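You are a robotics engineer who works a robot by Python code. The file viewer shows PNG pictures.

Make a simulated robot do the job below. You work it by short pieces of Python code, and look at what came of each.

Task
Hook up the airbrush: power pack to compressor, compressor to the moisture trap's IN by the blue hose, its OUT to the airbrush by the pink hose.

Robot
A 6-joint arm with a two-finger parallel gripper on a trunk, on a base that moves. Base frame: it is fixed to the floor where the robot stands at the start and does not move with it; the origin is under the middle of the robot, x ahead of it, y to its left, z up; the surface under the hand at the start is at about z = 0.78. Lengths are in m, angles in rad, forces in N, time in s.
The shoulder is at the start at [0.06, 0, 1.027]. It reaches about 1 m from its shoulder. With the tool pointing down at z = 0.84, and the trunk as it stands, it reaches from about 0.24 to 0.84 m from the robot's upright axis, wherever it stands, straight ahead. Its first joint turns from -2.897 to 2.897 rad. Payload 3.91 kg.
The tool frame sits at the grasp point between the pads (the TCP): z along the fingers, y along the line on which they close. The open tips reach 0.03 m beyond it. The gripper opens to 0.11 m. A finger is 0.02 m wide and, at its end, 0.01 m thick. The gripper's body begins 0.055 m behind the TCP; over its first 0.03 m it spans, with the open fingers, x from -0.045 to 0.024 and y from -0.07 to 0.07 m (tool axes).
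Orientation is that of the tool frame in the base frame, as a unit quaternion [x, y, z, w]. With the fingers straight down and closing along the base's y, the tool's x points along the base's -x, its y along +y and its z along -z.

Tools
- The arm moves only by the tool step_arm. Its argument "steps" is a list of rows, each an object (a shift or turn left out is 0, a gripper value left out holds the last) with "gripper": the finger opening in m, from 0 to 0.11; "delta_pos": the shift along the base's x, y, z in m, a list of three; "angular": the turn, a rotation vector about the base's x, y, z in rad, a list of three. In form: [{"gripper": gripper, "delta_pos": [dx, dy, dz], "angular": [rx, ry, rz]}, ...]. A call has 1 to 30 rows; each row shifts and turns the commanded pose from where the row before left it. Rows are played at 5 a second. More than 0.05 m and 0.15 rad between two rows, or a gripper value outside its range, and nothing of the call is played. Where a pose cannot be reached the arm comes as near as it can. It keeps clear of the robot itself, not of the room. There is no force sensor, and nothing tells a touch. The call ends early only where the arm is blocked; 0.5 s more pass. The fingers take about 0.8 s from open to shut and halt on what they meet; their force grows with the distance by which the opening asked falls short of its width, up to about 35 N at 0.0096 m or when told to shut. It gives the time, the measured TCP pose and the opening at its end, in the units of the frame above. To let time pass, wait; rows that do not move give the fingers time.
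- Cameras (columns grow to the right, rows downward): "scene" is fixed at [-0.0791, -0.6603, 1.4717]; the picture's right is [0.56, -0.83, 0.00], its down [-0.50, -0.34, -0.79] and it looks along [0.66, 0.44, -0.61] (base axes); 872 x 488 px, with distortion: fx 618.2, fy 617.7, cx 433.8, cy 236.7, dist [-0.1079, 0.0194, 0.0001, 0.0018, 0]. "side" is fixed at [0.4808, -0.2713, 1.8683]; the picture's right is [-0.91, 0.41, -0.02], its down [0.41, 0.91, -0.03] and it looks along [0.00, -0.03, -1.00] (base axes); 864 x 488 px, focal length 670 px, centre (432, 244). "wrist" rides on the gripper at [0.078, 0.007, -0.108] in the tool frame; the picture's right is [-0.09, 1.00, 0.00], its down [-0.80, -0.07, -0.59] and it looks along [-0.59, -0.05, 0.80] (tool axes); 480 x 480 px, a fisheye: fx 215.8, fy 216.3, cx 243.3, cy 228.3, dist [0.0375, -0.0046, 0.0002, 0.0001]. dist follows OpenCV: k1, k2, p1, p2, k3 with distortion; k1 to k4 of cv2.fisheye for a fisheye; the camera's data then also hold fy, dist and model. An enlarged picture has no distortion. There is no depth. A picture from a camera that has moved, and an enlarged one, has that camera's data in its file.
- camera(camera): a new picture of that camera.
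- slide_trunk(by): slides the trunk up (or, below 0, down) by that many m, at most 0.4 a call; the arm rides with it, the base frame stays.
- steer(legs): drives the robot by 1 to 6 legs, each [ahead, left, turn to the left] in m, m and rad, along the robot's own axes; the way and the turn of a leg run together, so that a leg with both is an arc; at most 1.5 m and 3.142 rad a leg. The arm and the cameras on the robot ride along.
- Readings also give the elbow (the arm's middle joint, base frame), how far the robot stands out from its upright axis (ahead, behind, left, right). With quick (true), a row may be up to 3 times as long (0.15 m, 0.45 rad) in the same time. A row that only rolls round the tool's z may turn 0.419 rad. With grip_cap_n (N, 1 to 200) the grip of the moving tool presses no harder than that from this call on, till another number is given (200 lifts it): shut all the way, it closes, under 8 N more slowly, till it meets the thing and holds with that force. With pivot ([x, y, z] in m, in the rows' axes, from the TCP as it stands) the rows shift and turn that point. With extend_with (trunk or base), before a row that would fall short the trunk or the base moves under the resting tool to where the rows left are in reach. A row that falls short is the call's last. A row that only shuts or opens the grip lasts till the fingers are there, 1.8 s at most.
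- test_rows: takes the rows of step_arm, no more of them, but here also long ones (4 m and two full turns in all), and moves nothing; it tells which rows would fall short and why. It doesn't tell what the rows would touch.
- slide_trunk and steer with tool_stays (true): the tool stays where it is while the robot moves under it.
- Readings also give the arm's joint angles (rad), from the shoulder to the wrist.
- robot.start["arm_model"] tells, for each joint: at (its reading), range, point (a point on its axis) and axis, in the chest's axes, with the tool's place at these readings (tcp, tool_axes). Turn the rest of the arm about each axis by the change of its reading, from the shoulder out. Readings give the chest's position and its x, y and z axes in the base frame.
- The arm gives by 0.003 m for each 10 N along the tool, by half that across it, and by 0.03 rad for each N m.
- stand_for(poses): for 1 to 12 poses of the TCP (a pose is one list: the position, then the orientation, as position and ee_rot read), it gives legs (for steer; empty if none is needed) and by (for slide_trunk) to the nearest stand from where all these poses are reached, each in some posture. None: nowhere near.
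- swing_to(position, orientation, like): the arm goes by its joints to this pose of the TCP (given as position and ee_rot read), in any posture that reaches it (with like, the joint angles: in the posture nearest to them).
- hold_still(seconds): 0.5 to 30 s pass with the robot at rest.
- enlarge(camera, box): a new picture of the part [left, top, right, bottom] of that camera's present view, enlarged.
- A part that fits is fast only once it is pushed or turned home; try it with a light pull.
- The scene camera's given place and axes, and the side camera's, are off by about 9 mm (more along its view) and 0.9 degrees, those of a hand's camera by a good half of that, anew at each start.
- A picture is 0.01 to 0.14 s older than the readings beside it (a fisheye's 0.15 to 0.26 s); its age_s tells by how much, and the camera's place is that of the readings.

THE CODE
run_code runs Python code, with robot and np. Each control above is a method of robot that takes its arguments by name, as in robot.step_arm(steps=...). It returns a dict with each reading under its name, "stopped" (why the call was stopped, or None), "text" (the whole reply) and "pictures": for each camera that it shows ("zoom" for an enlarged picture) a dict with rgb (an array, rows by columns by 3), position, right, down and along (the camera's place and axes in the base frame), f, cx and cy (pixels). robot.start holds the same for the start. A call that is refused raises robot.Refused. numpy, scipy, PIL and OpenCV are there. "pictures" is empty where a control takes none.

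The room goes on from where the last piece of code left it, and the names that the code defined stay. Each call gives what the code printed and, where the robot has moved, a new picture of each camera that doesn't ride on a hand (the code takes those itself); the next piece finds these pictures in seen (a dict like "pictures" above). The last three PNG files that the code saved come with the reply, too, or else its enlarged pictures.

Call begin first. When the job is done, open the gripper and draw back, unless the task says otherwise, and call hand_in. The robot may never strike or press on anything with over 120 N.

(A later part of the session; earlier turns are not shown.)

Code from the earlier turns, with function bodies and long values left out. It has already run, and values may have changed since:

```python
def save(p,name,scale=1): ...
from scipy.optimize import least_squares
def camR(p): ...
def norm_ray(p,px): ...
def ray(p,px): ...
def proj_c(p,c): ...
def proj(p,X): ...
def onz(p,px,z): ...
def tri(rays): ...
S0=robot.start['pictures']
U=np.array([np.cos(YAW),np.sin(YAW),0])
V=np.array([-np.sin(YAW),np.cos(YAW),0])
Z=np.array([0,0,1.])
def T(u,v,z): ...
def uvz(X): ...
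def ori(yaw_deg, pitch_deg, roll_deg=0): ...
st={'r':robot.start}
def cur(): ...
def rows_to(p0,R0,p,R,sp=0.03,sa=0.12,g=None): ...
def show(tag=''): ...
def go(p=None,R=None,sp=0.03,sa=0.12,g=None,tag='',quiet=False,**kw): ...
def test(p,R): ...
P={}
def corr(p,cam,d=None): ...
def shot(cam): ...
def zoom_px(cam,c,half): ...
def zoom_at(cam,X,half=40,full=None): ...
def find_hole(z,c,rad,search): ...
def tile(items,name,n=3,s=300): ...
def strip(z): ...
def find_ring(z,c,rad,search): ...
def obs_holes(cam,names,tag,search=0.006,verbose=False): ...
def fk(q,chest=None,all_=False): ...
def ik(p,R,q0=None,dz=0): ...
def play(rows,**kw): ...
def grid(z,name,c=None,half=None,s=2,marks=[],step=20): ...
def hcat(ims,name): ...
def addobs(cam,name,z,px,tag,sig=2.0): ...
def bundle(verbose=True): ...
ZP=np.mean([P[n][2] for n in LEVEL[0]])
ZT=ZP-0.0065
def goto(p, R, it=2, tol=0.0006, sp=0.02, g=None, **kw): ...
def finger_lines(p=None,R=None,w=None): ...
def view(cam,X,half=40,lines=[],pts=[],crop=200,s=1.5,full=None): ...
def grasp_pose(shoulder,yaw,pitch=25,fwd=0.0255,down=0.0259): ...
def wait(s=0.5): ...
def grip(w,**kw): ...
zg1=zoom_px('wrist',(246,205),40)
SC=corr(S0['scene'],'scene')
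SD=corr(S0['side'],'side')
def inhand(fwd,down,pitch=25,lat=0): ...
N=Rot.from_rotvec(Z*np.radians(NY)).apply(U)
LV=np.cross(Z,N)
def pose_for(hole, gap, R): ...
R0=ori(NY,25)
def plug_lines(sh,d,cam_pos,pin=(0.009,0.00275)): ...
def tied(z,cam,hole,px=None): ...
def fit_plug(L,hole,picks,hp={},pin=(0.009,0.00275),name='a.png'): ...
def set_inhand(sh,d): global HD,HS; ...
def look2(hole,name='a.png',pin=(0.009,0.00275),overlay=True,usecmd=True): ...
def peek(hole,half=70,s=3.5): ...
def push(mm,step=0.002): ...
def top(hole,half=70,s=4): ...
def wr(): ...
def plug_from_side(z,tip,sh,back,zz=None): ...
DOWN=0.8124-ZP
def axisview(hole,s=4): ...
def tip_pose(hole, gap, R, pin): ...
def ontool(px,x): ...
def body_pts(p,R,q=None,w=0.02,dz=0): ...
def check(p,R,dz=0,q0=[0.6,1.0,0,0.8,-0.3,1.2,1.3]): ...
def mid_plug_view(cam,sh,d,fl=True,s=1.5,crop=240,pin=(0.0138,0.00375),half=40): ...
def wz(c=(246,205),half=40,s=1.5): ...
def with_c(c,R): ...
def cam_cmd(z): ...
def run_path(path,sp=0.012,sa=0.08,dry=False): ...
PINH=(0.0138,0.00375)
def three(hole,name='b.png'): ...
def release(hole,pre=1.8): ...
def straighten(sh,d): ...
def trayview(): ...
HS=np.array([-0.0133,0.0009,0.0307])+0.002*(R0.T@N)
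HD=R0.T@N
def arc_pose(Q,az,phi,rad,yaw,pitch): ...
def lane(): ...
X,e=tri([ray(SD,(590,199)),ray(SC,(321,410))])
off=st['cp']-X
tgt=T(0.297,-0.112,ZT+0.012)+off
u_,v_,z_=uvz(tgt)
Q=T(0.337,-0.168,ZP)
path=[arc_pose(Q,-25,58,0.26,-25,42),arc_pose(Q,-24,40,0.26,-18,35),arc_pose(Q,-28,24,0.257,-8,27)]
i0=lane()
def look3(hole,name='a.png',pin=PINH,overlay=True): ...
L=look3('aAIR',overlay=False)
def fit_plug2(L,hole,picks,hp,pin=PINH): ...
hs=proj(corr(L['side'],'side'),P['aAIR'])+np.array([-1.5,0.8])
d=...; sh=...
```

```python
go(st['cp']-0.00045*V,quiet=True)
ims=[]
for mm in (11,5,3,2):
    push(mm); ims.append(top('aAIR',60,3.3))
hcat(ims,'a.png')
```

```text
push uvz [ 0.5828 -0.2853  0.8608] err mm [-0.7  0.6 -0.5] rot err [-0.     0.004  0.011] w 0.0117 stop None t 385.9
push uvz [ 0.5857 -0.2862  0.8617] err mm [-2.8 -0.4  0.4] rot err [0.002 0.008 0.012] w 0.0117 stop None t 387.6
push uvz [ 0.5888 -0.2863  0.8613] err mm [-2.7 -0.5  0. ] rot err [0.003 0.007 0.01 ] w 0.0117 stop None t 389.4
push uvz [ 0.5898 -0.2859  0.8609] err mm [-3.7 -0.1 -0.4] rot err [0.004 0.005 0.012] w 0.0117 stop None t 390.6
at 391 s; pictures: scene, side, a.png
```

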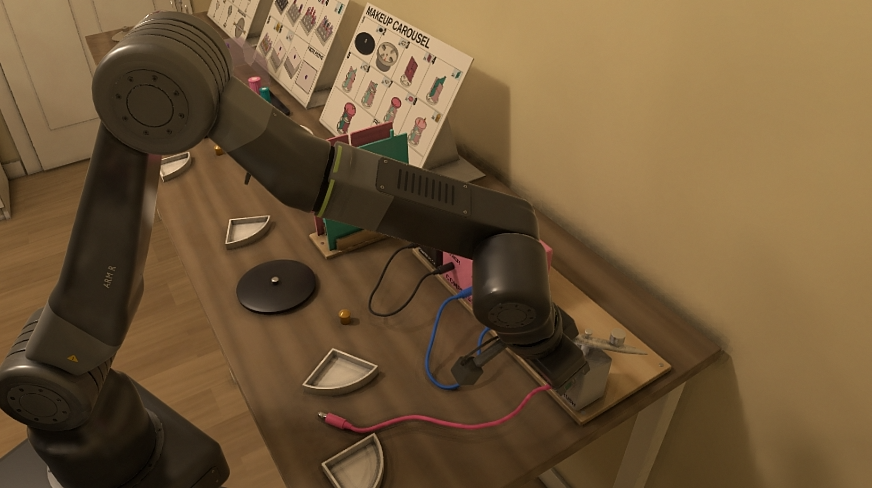

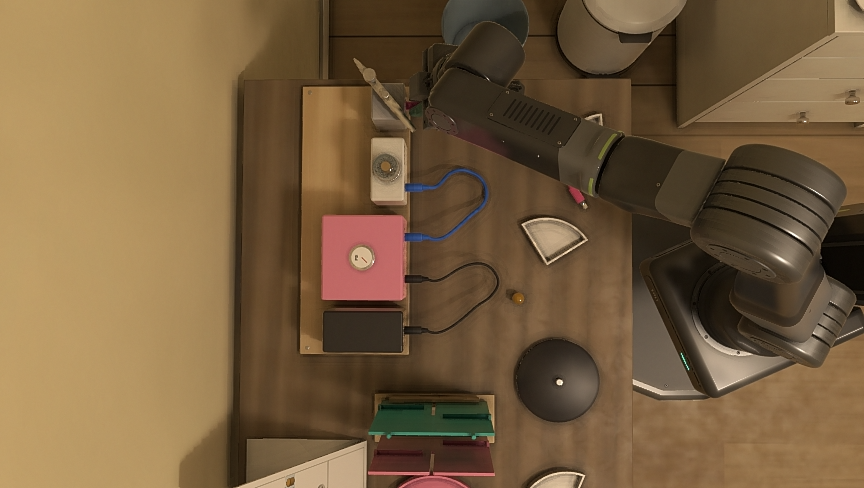

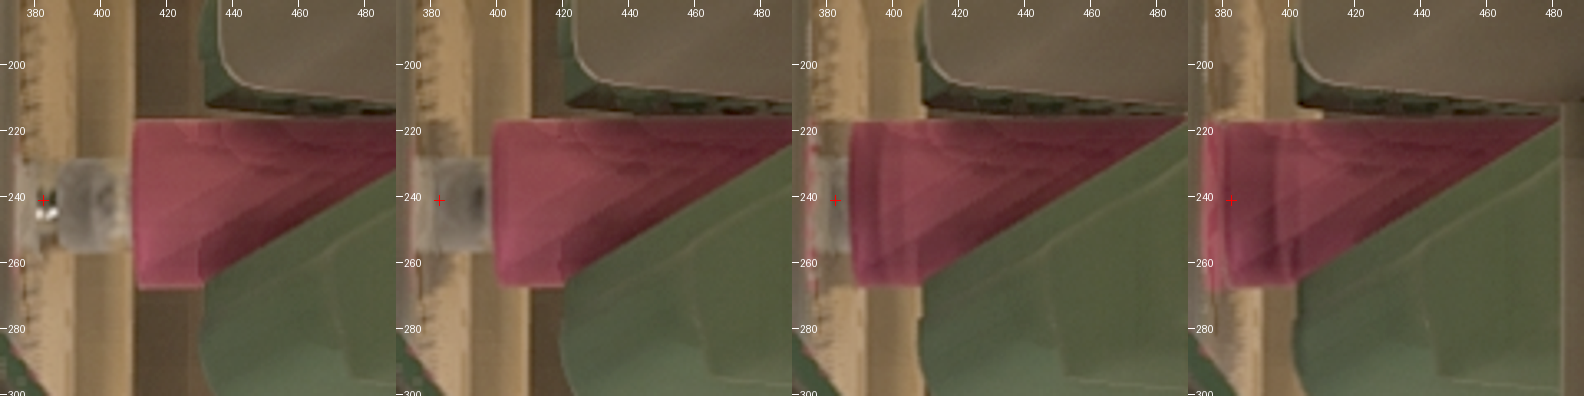

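```python
ims=[]
for mm in (1.5,-5.3,-1.2):
    push(mm); ims.append(top('aAIR',60,3.3))
hcat(ims,'a.png')
```

```text
push uvz [ 0.5899 -0.2859  0.8611] err mm [-5.1 -0.1 -0.2] rot err [0.008 0.011 0.009] w 0.0117 stop None t 391.4
push uvz [ 0.5896 -0.2859  0.8607] err mm [-0.1 -0.1 -0.6] rot err [-0.002  0.     0.013] w 0.0117 stop None t 392.7
push uvz [ 0.5895 -0.2858  0.8606] err mm [ 1.   0.  -0.7] rot err [-0.006 -0.003  0.008] w 0.0117 stop None t 393.5
at 394 s; pictures: scene, side, a.png
```

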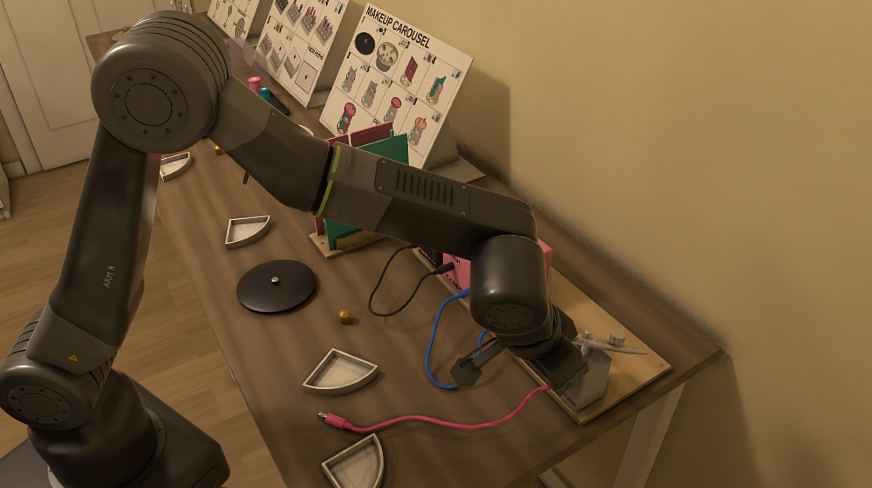

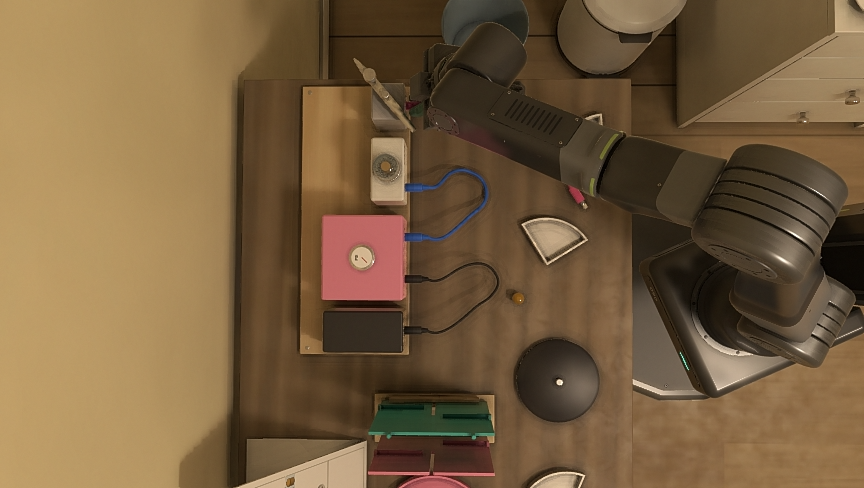

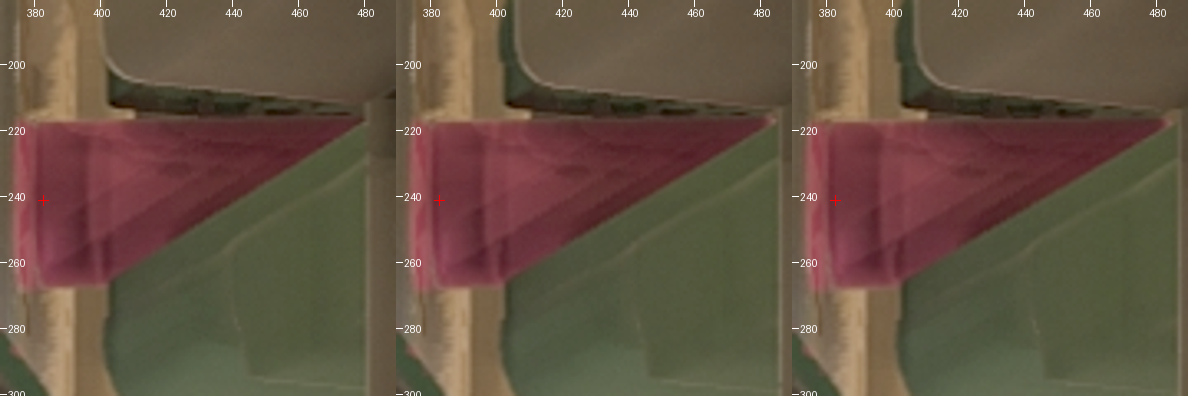

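```python
ims=release('aAIR')
go(T(0.50,-0.15,1.0),ori(0,10),quiet=True)
go(T(0.50,0.02,1.03),ori(0,10)); wait()
hcat([peek('aAIR',80,3),top('aAIR',80,3)],'a.png')
zB=zoom_px('side',(576,194),40)
grid(zB,'b.png',(432,244),200,2)
```

```text
push uvz [ 0.5896 -0.2859  0.8607] err mm [-0.7 -0.1 -0.6] rot err [-0.001 -0.     0.009] w 0.0117 stop None t 394.4
width 0.0297
 uvz [ 0.5467 -0.2852  0.9397] err mm [-0.9  0.7  1.2] rot err [-0.    -0.003  0.003] w 0.0297 stop None t 398.0
 uvz [0.4983 0.021  1.0289] err mm [-1.7  1.  -1.1] rot err [-0.002 -0.003  0.005] w 0.0297 stop None t 402.6
at 403 s; pictures: scene, side, a.png, b.png
```

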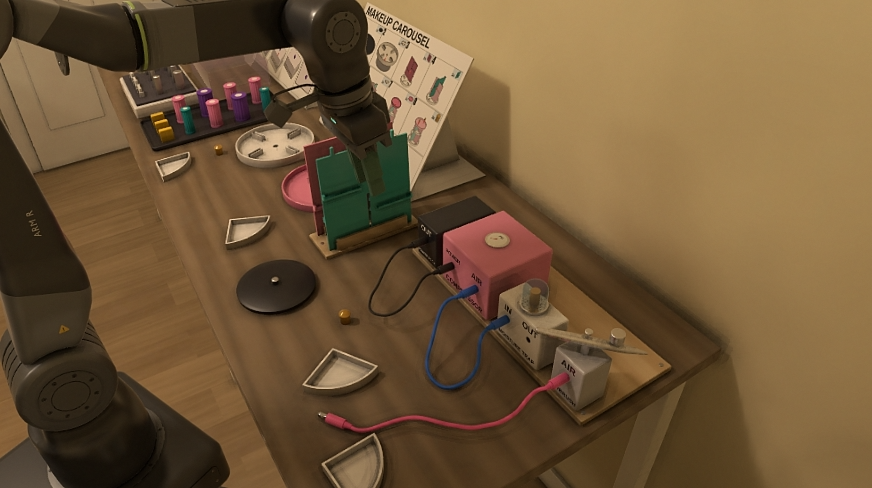

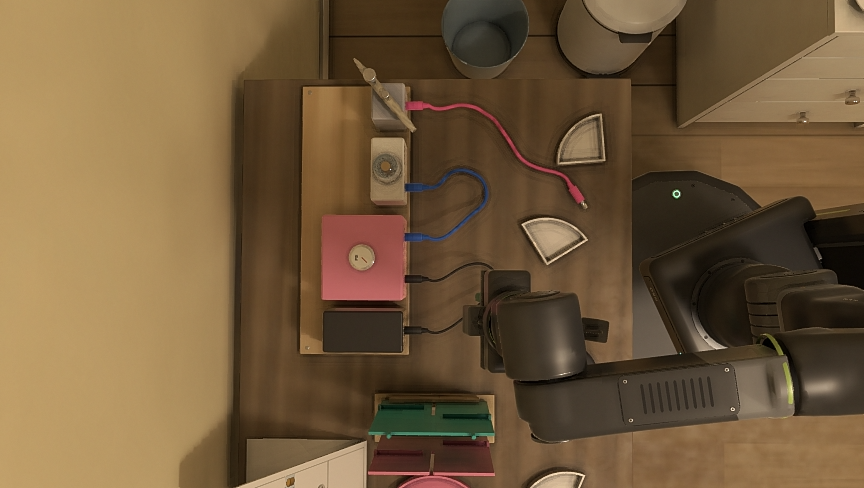

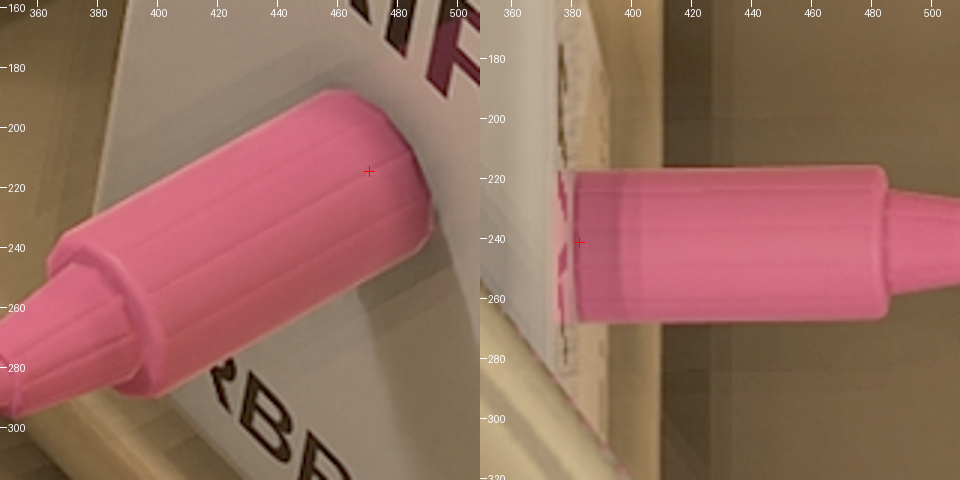

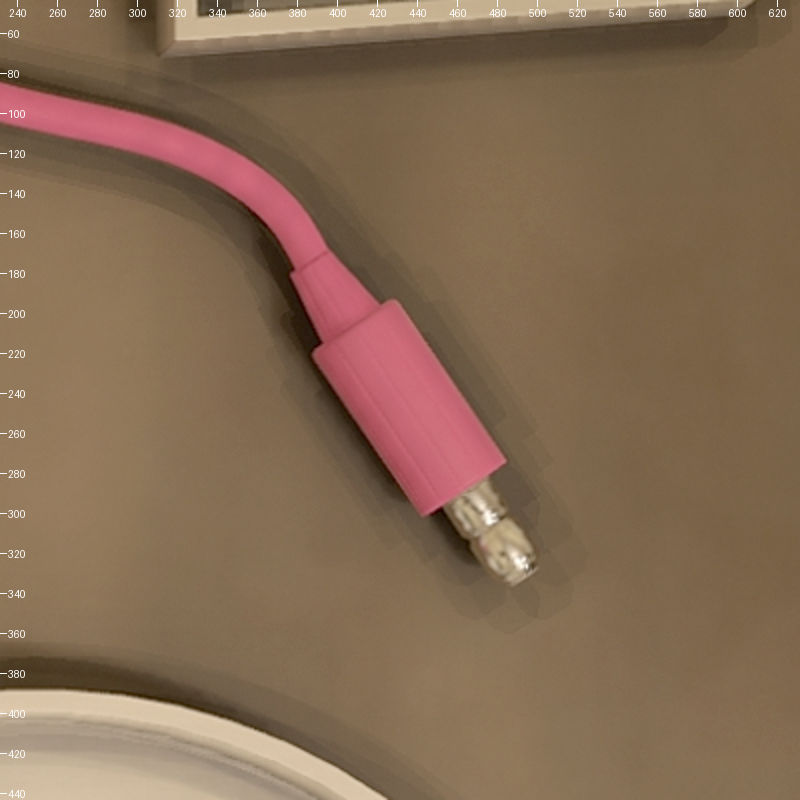

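```python
shB,yB=plug_from_side(zB,(493.5,331.5),(463.5,287.5),(408,205.5))
pg,Rg=grasp_pose(shB,yB,down=DOWN)
check(pg,Rg,0,[0.9,0.6,0,1.6,0.3,1.3,-2.6])
u_,v_,z_=uvz(pg)
ok=run_path([((0.44,-0.10,0.99),(55,20)),((u_,v_,0.93),(yB,25)),((u_,v_,z_+0.05),(yB,25))],sp=0.03,sa=0.12)
if ok:
    go(pg+0.016*Z,Rg,sp=0.01); wait(); print(st['r']['joint angles'])
    dB=T(np.cos(np.radians(yB)),np.sin(np.radians(yB)),0)
    z1,i1=mid_plug_view('wrist',shB,dB,fl=False); i1.save('a.png')
```

```text
shoulder [ 0.3383 -0.1435  0.7891] yaw 124.2 len 0.026
dz 0 q [ 0.93  0.57  0.    1.69  0.2   1.28 -2.76] e 0.0 {'rail': 'u 0.309..0.435 zmin 0.855', 'block': 'u 0.326..0.370 zmin 0.881', 'cam': 'u 0.385..0.452 zmin 0.854', 'wrist': 'u 0.333..0.510 zmin 0.940'}
every row is in reach
 uvz [ 0.3522 -0.1641  0.8606] err mm [-0.5  0.4 -1.8] rot err [0.012 0.002 0.006] w 0.0297 stop None t 408.9
 uvz [ 0.3515 -0.1626  0.8275] err mm [-1.2  1.9 -0.9] rot err [0.012 0.002 0.006] w 0.0297 stop None t 410.1
[0.927, 0.545, 0.0, 1.676, 0.204, 1.328, -2.759]
at 411 s; pictures: scene, side, a.png
```

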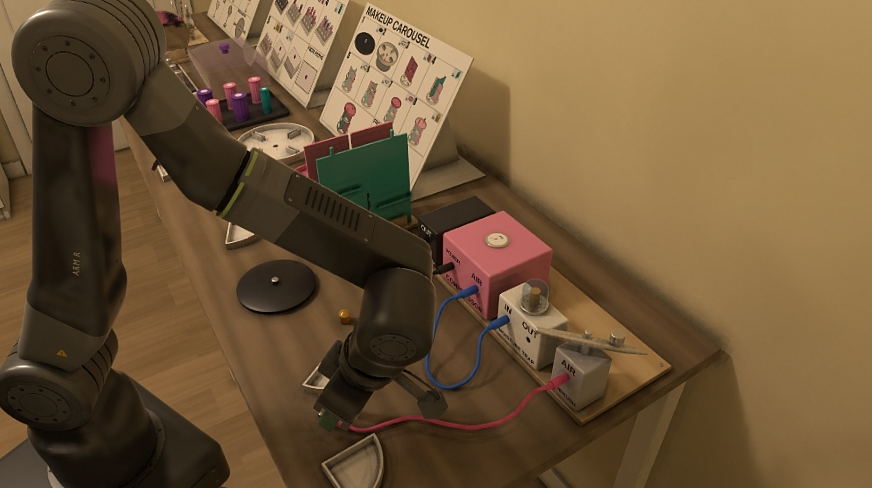

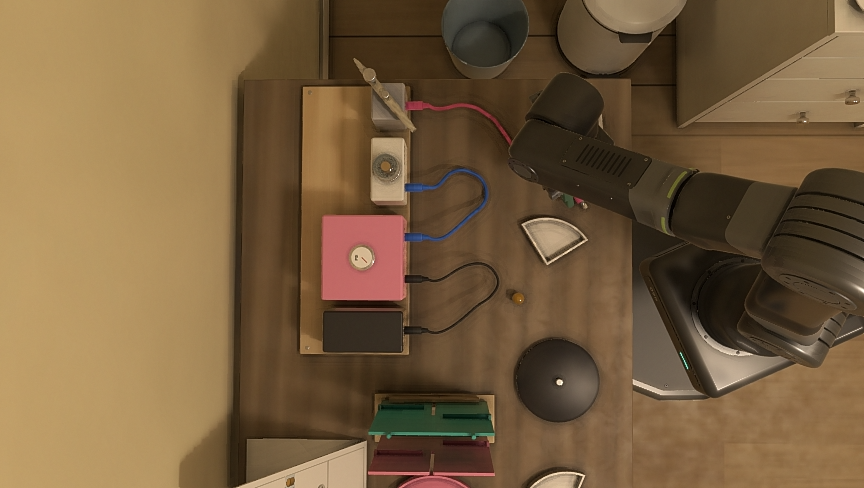

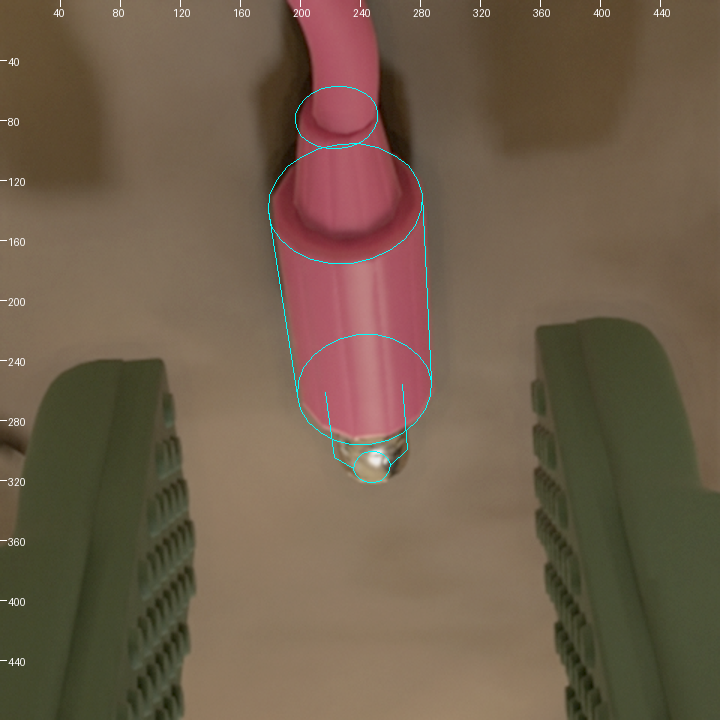

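```python
pg=pg-0.002*dB+0.0004*Z
grip(0.025)
go(pg,Rg,sp=0.006); wait()
hcat([wr(),grid(zg1,None,(240,240),140,2)],'a.png')
```

```text
width 0.025
 uvz [ 0.3521 -0.1647  0.8125] err mm [-1.7  1.5 -0.3] rot err [ 0.005 -0.003  0.005] w 0.025 stop None t 413.1
at 414 s; pictures: scene, side, a.png
```

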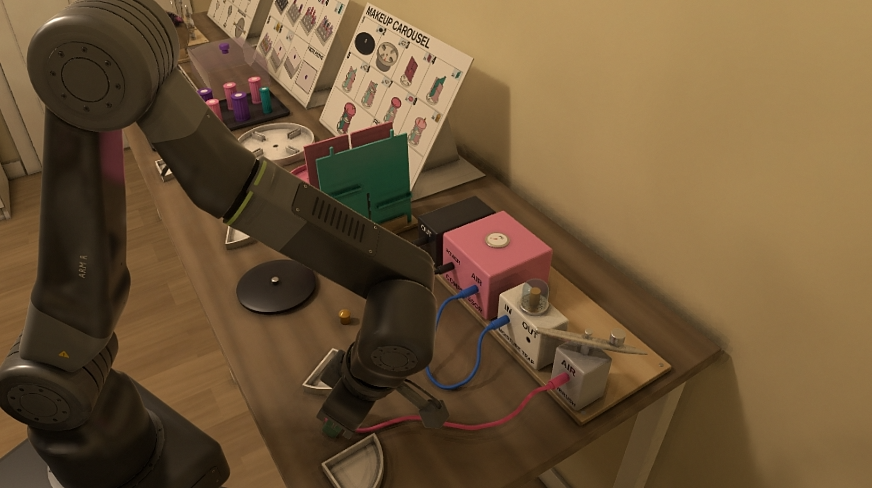

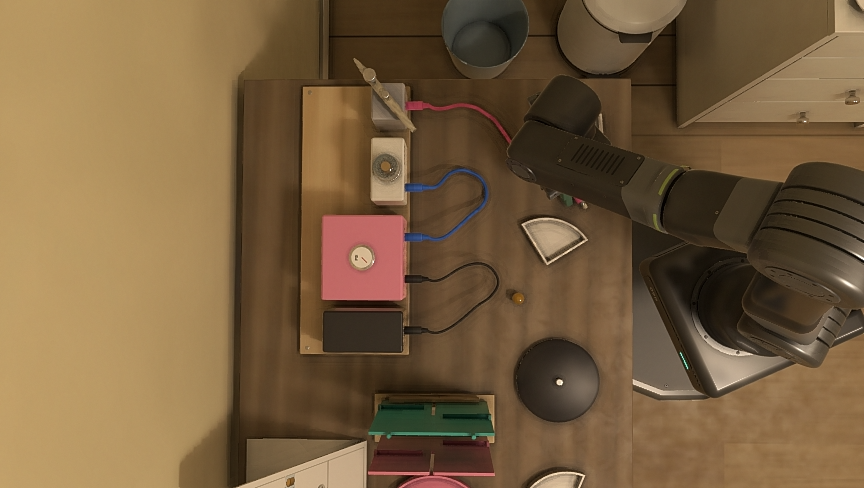

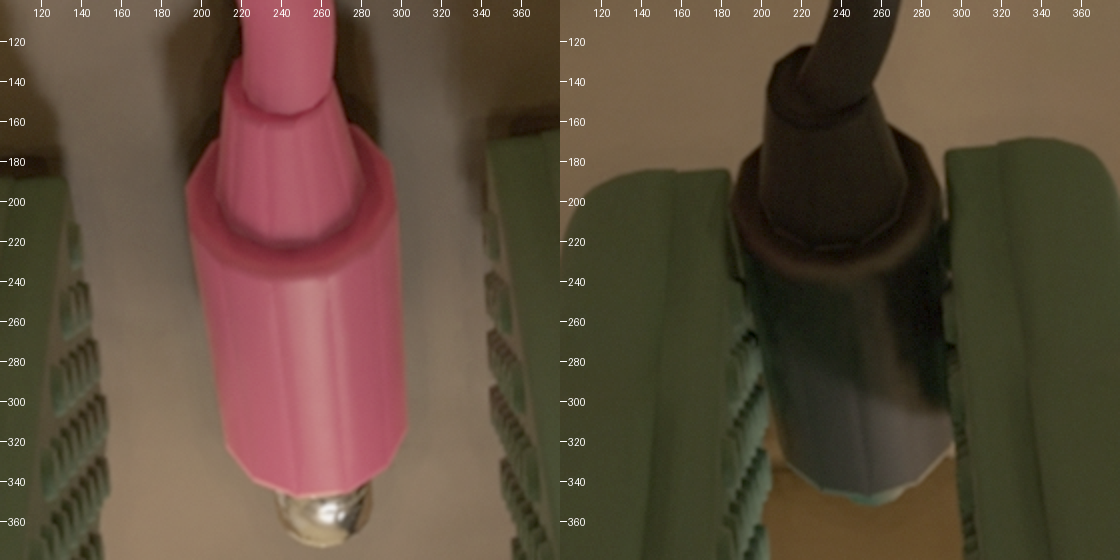

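```python
grip(0.018); grip(0.0)
go(st['cp']+0.04*Z+0.008*U,sp=0.008); wait(); i1=wr()
run_path([((0.41,-0.165,0.89),(115,25)),((0.47,-0.17,0.895),(75,25))],sp=0.008,sa=0.06); wait()
hcat([i1,grid(shot('wrist'),None,None,None,1.17,step=80)],'a.png')
```

```text
width 0.0177
width 0.0126
 uvz [ 0.3611 -0.1646  0.8519] err mm [-0.7  1.6 -0.9] rot err [ 0.005 -0.003  0.005] w 0.0126 stop None t 417.9
every row is in reach
 uvz [ 0.4689 -0.1686  0.8931] err mm [-1.1  1.4 -1.9] rot err [ 0.006 -0.004 -0.001] w 0.0126 stop None t 422.8
at 423 s; pictures: scene, side, a.png
```

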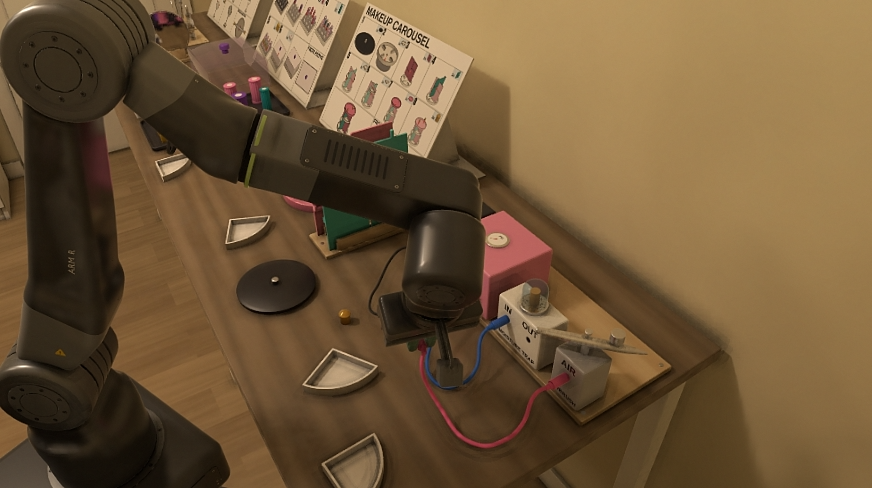

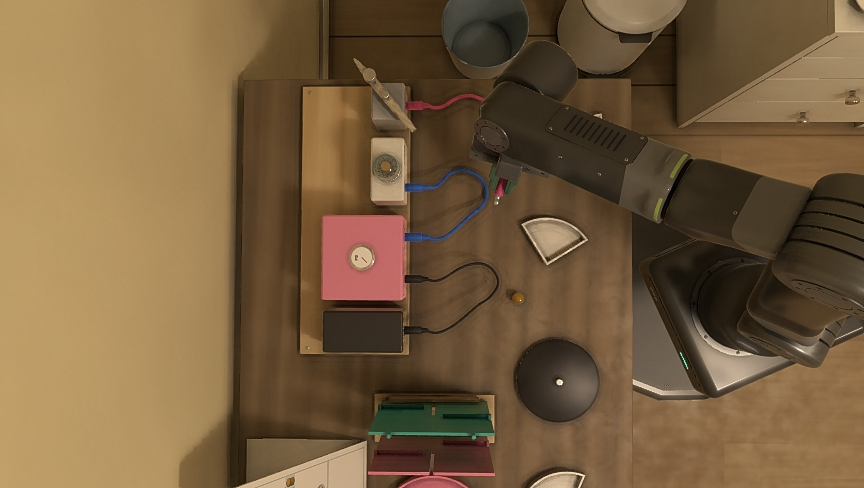

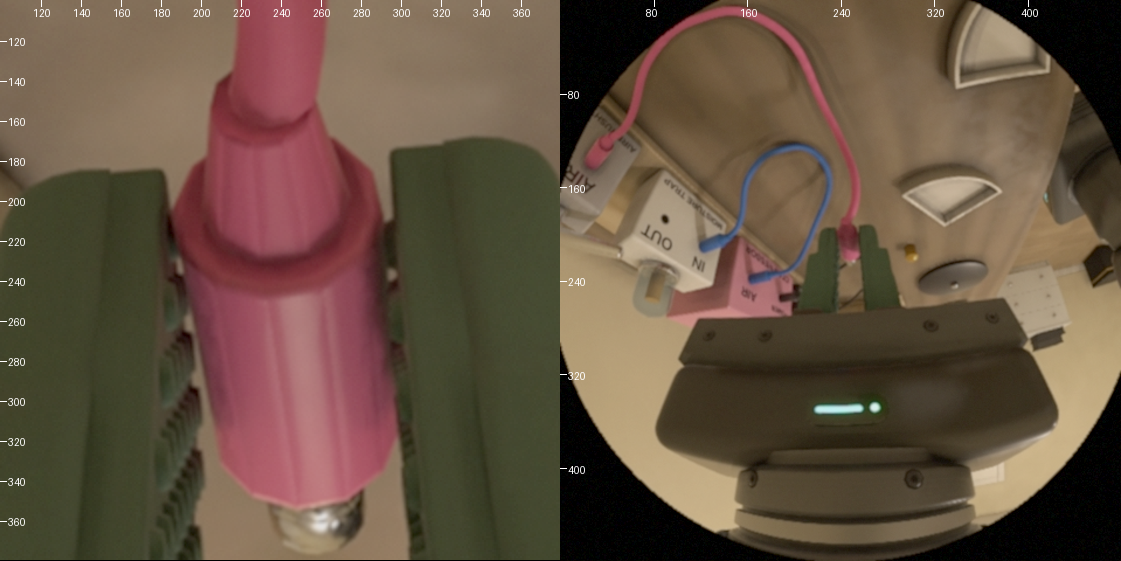

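```python
run_path([((0.525,-0.195,0.89),(30,25)),((0.553,-0.209,0.878),(2,25))],sp=0.008,sa=0.06)
go(pose_for(P['tOUT'],0.027,R0),R0,sp=0.005,sa=0.05); wait(1)
L=look3('tOUT',overlay=False)
axisview('tOUT').save('b.png')
```

```text
every row is in reach
 uvz [ 0.5524 -0.2096  0.8775] err mm [-0.6 -0.6 -0.5] rot err [ 0.005 -0.004  0.006] w 0.0127 stop None t 428.3
 uvz [ 0.5633 -0.208   0.8591] err mm [ 0.5 -0.6 -2. ] rot err [-0.004  0.     0.006] w 0.0127 stop None t 429.5
at 430 s; pictures: scene, side, a.png, b.png
```

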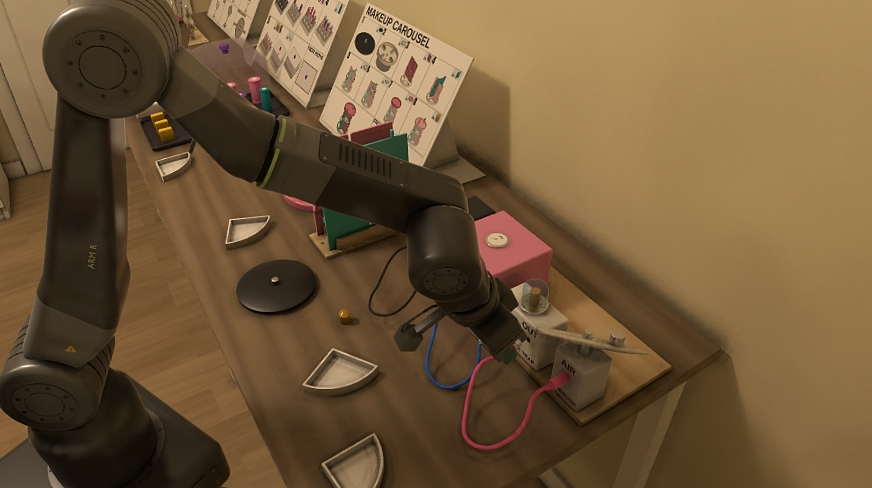

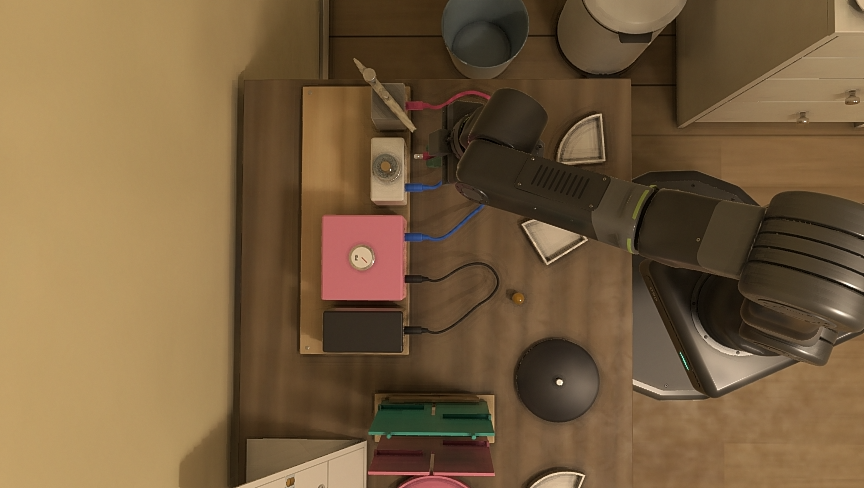

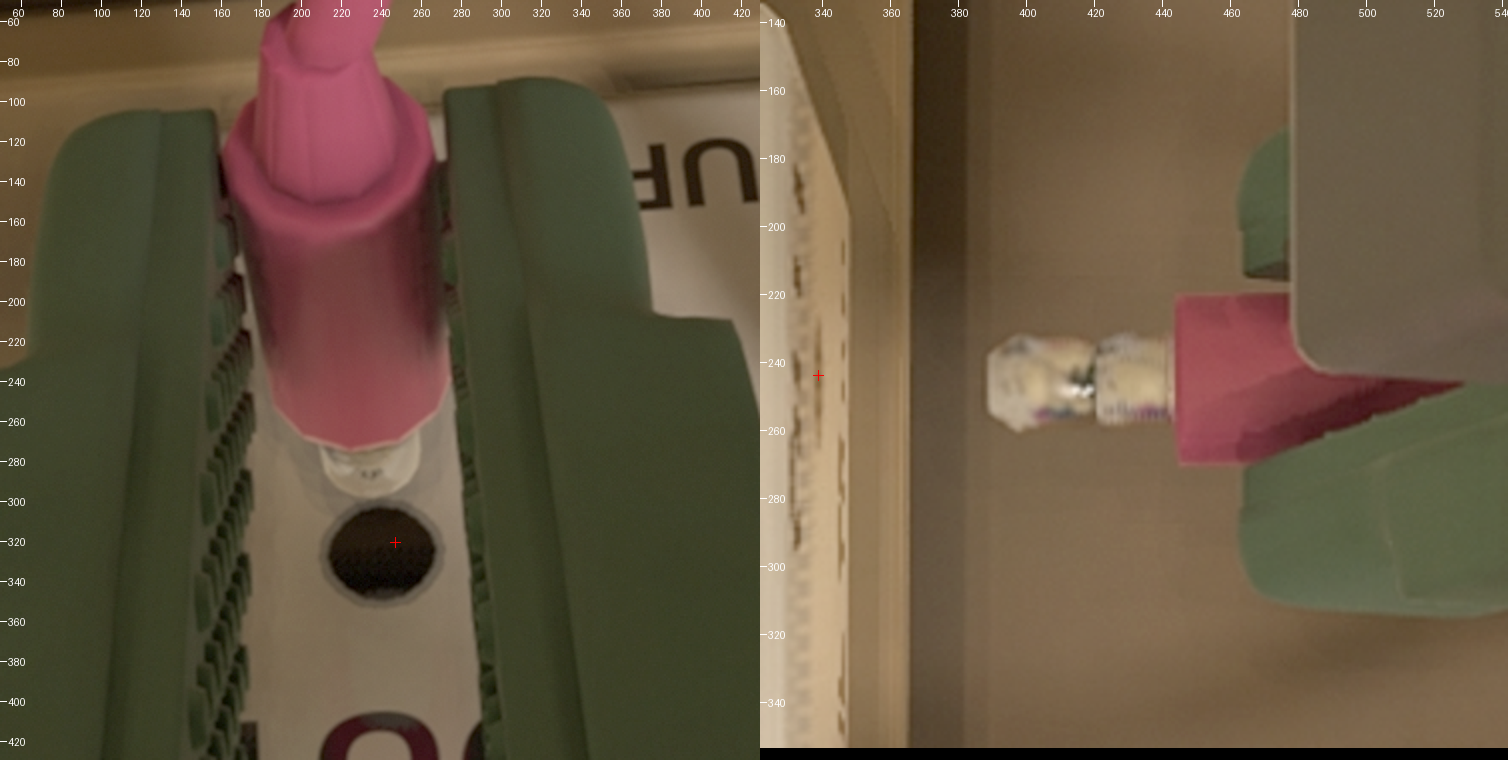

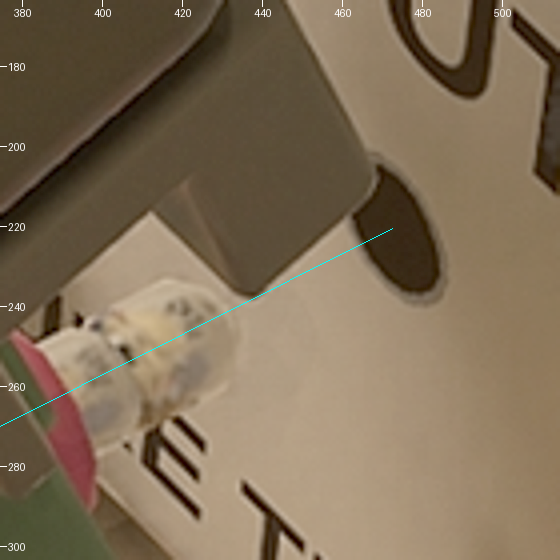

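```python
hs=proj(corr(L['side'],'side'),P['tOUT'])+np.array([-1.8,1.2])
sh,d=fit_plug2(L,'tOUT',[('side',0.0138,(388.5,246)),('side',0,(444,245.2)),('wrist',0.0103,(234.7,278)),('wrist',-0.0266,(214,126))],{'wrist':(240.3,325.8),'side':hs})
set_inhand(sh,d)
go(tip_pose('tOUT',0.0177,st['cR'],0.0138),sp=0.004); wait()
hcat([axisview('tOUT'),top('tOUT'),grid(zoom_px('wrist',(246,212),40),None,(250,320),70,4,step=10)],'a.png')
```

```text
wrist hole px [240.3 325.8] shift mm [-0.32  1.14 -0.64]
side hole px [336.8 245.1] shift mm [-0.45 -0.3   0.02]
res [ 0.07 -0.14  0.02  0.22  0.03 -0.01 -0.14 -0.03 -0.19 -0.04  0.05 -0.07]
tip rel hole [-13.2    0.23   0.78] dir [ 1.01 -0.64]
 uvz [ 0.5729 -0.2087  0.8577] err mm [ 0.8 -1.1 -2.7] rot err [0.    0.001 0.005] w 0.0126 stop None t 431.3
at 432 s; pictures: scene, side, a.png
```

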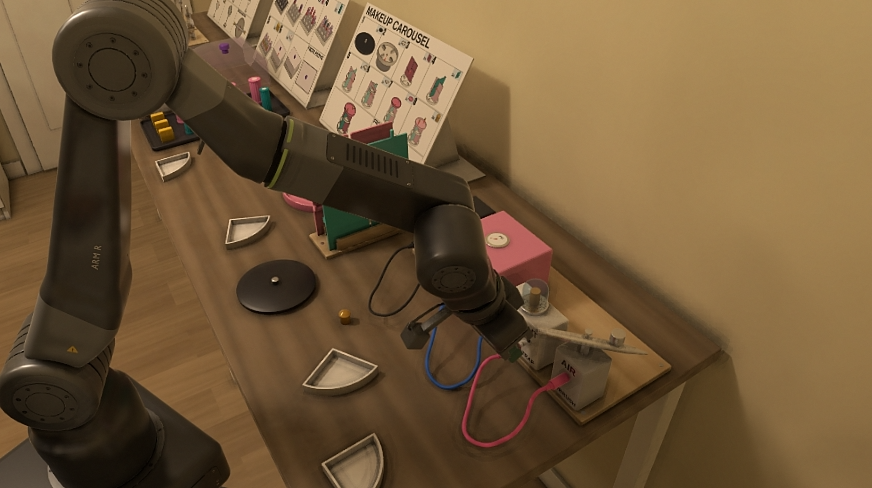

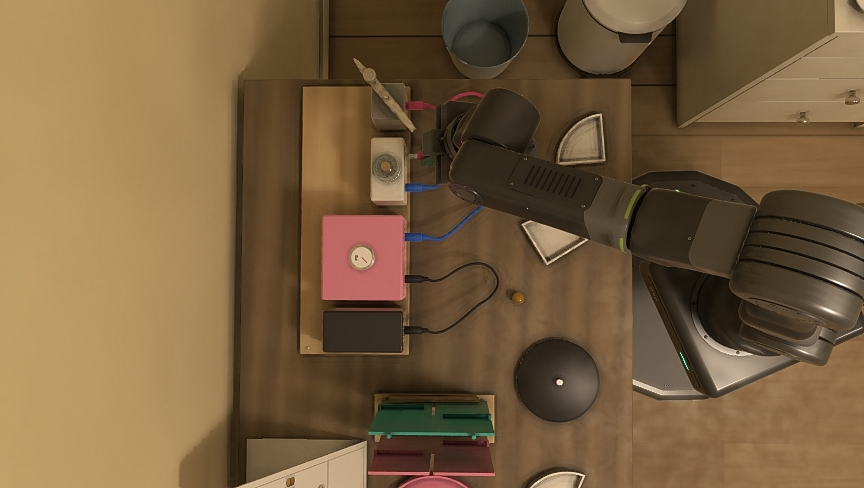

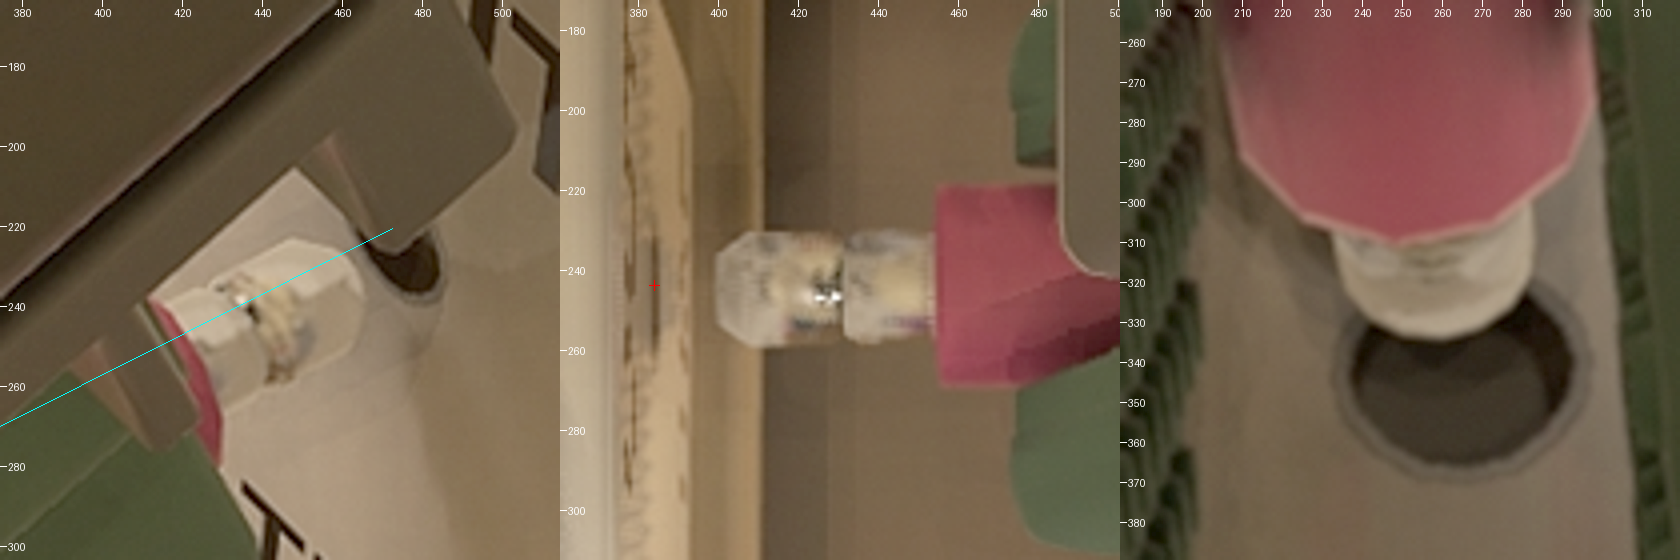

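```python
go(st['cp']+0.0003*V+0.0013*Z); wait()
hcat([axisview('tOUT'),top('tOUT'),grid(zoom_px('wrist',(246,212),40),None,(250,320),70,4,step=10)],'a.png')
```

```text
uvz [ 0.5708 -0.2062  0.8592] err mm [-1.3  1.1 -2.5] rot err [-0.002 -0.     0.007] w 0.0126 stop None t 432.4
at 433 s; pictures: scene, side, a.png
```

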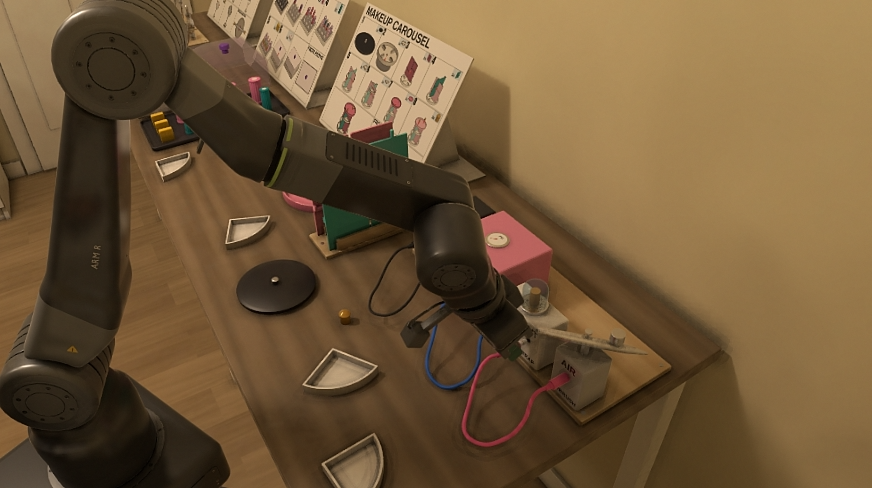

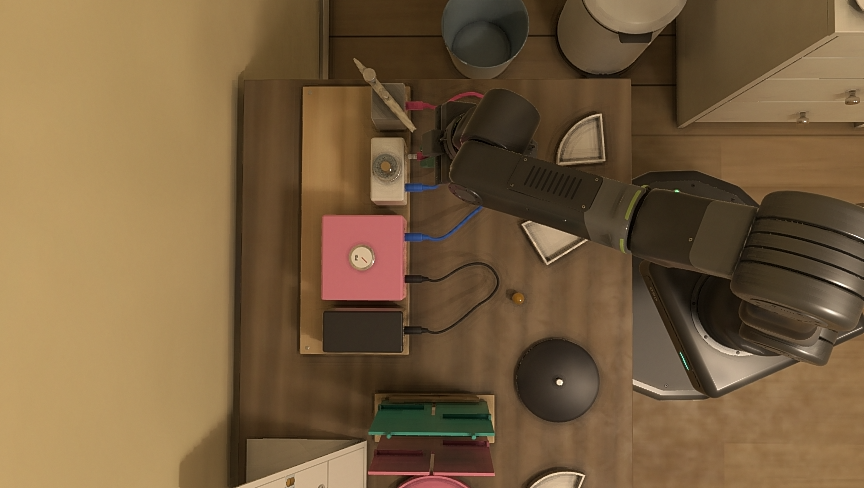

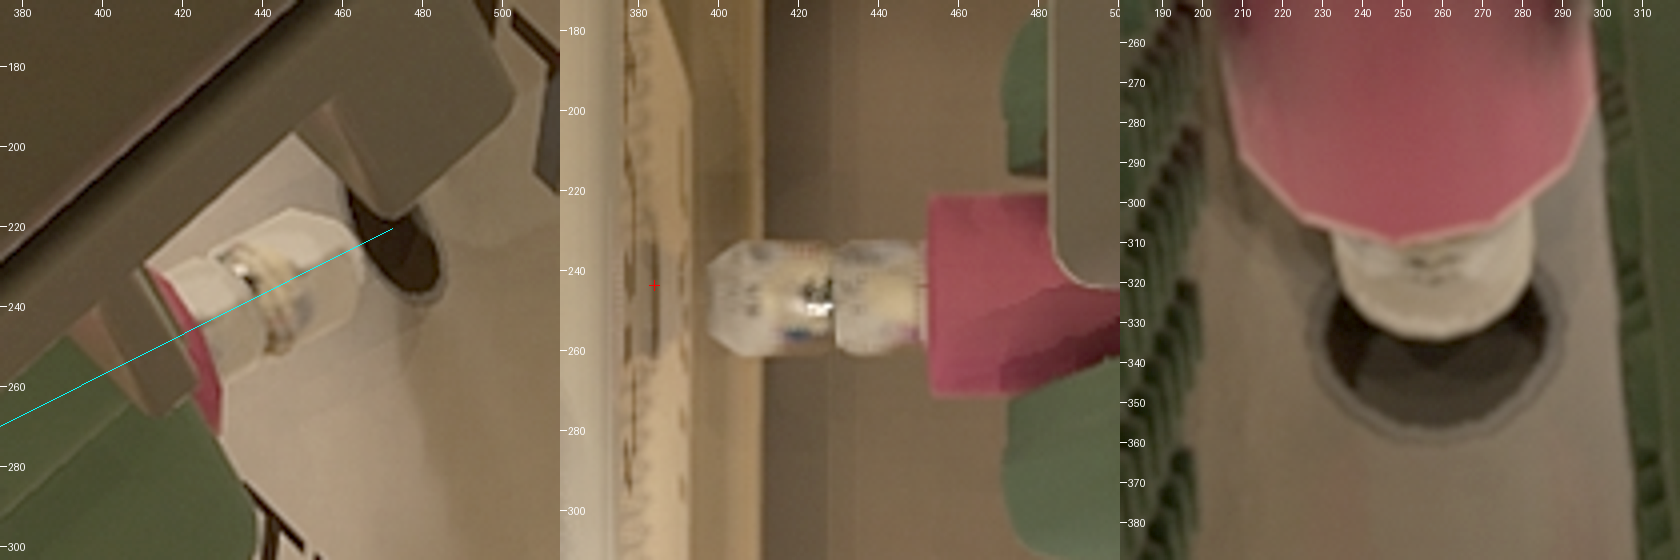

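```python
go(st['cp']-0.00035*V,quiet=True)
ims=[]
for mm in (11.5,5,3,2):
    push(mm); ims.append(top('tOUT',60,3.3))
hcat(ims,'a.png')
```

```text
push uvz [ 0.5818 -0.2075  0.8595] err mm [-1.8  0.1 -2.2] rot err [-0.002  0.002  0.005] w 0.0126 stop None t 435.2
push uvz [ 0.5857 -0.2063  0.8603] err mm [-2.9  1.3 -1.4] rot err [0.002 0.005 0.01 ] w 0.0126 stop None t 436.4
push uvz [ 0.5881 -0.2082  0.8607] err mm [-3.5 -0.7 -1. ] rot err [0.    0.006 0.009] w 0.0126 stop None t 437.7
push uvz [ 0.5906 -0.208   0.8597] err mm [-3.  -0.5 -2. ] rot err [0.002 0.005 0.01 ] w 0.0126 stop None t 438.8
at 439 s; pictures: scene, side, a.png
```

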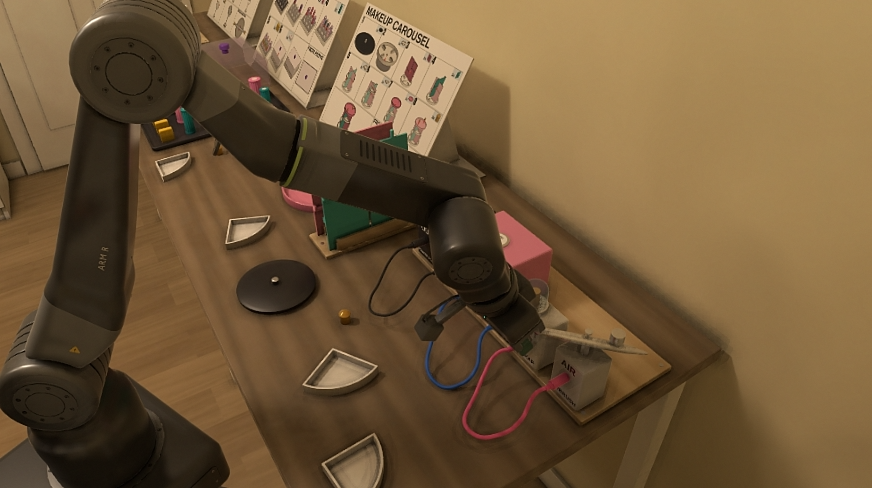

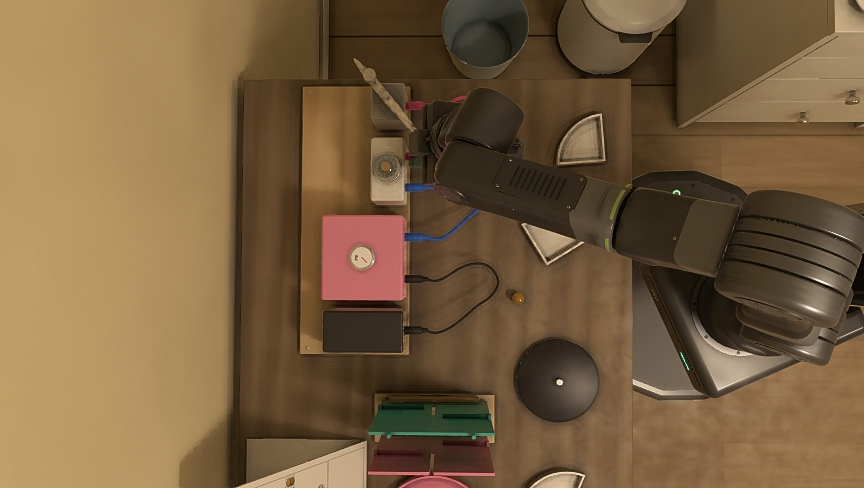

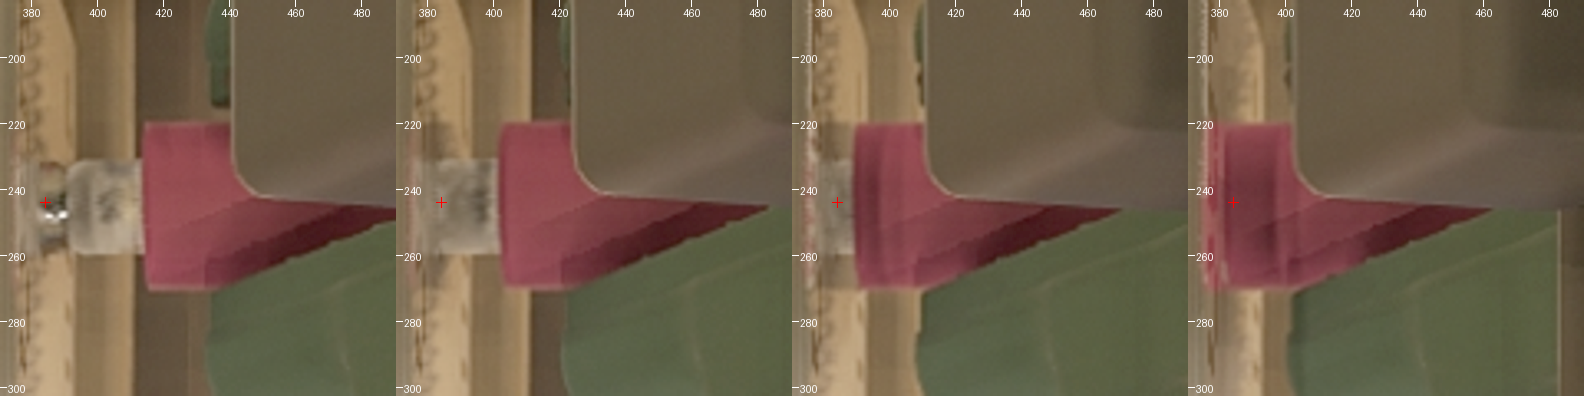

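```python
ims=[]
for mm in (1.6,-5.2,-1.2):
    push(mm); ims.append(top('tOUT',60,3.3))
hcat(ims,'a.png')
```

```text
push uvz [ 0.5907 -0.2081  0.8598] err mm [-4.5 -0.6 -1.9] rot err [0.005 0.007 0.01 ] w 0.0126 stop None t 439.6
push uvz [ 0.5906 -0.208   0.8596] err mm [ 0.6 -0.5 -2.1] rot err [-0.     0.001  0.007] w 0.0126 stop None t 440.8
push uvz [ 0.5905 -0.208   0.8595] err mm [ 1.7 -0.4 -2.2] rot err [-0.001 -0.002  0.009] w 0.0126 stop None t 441.6
at 442 s; pictures: scene, side, a.png
```

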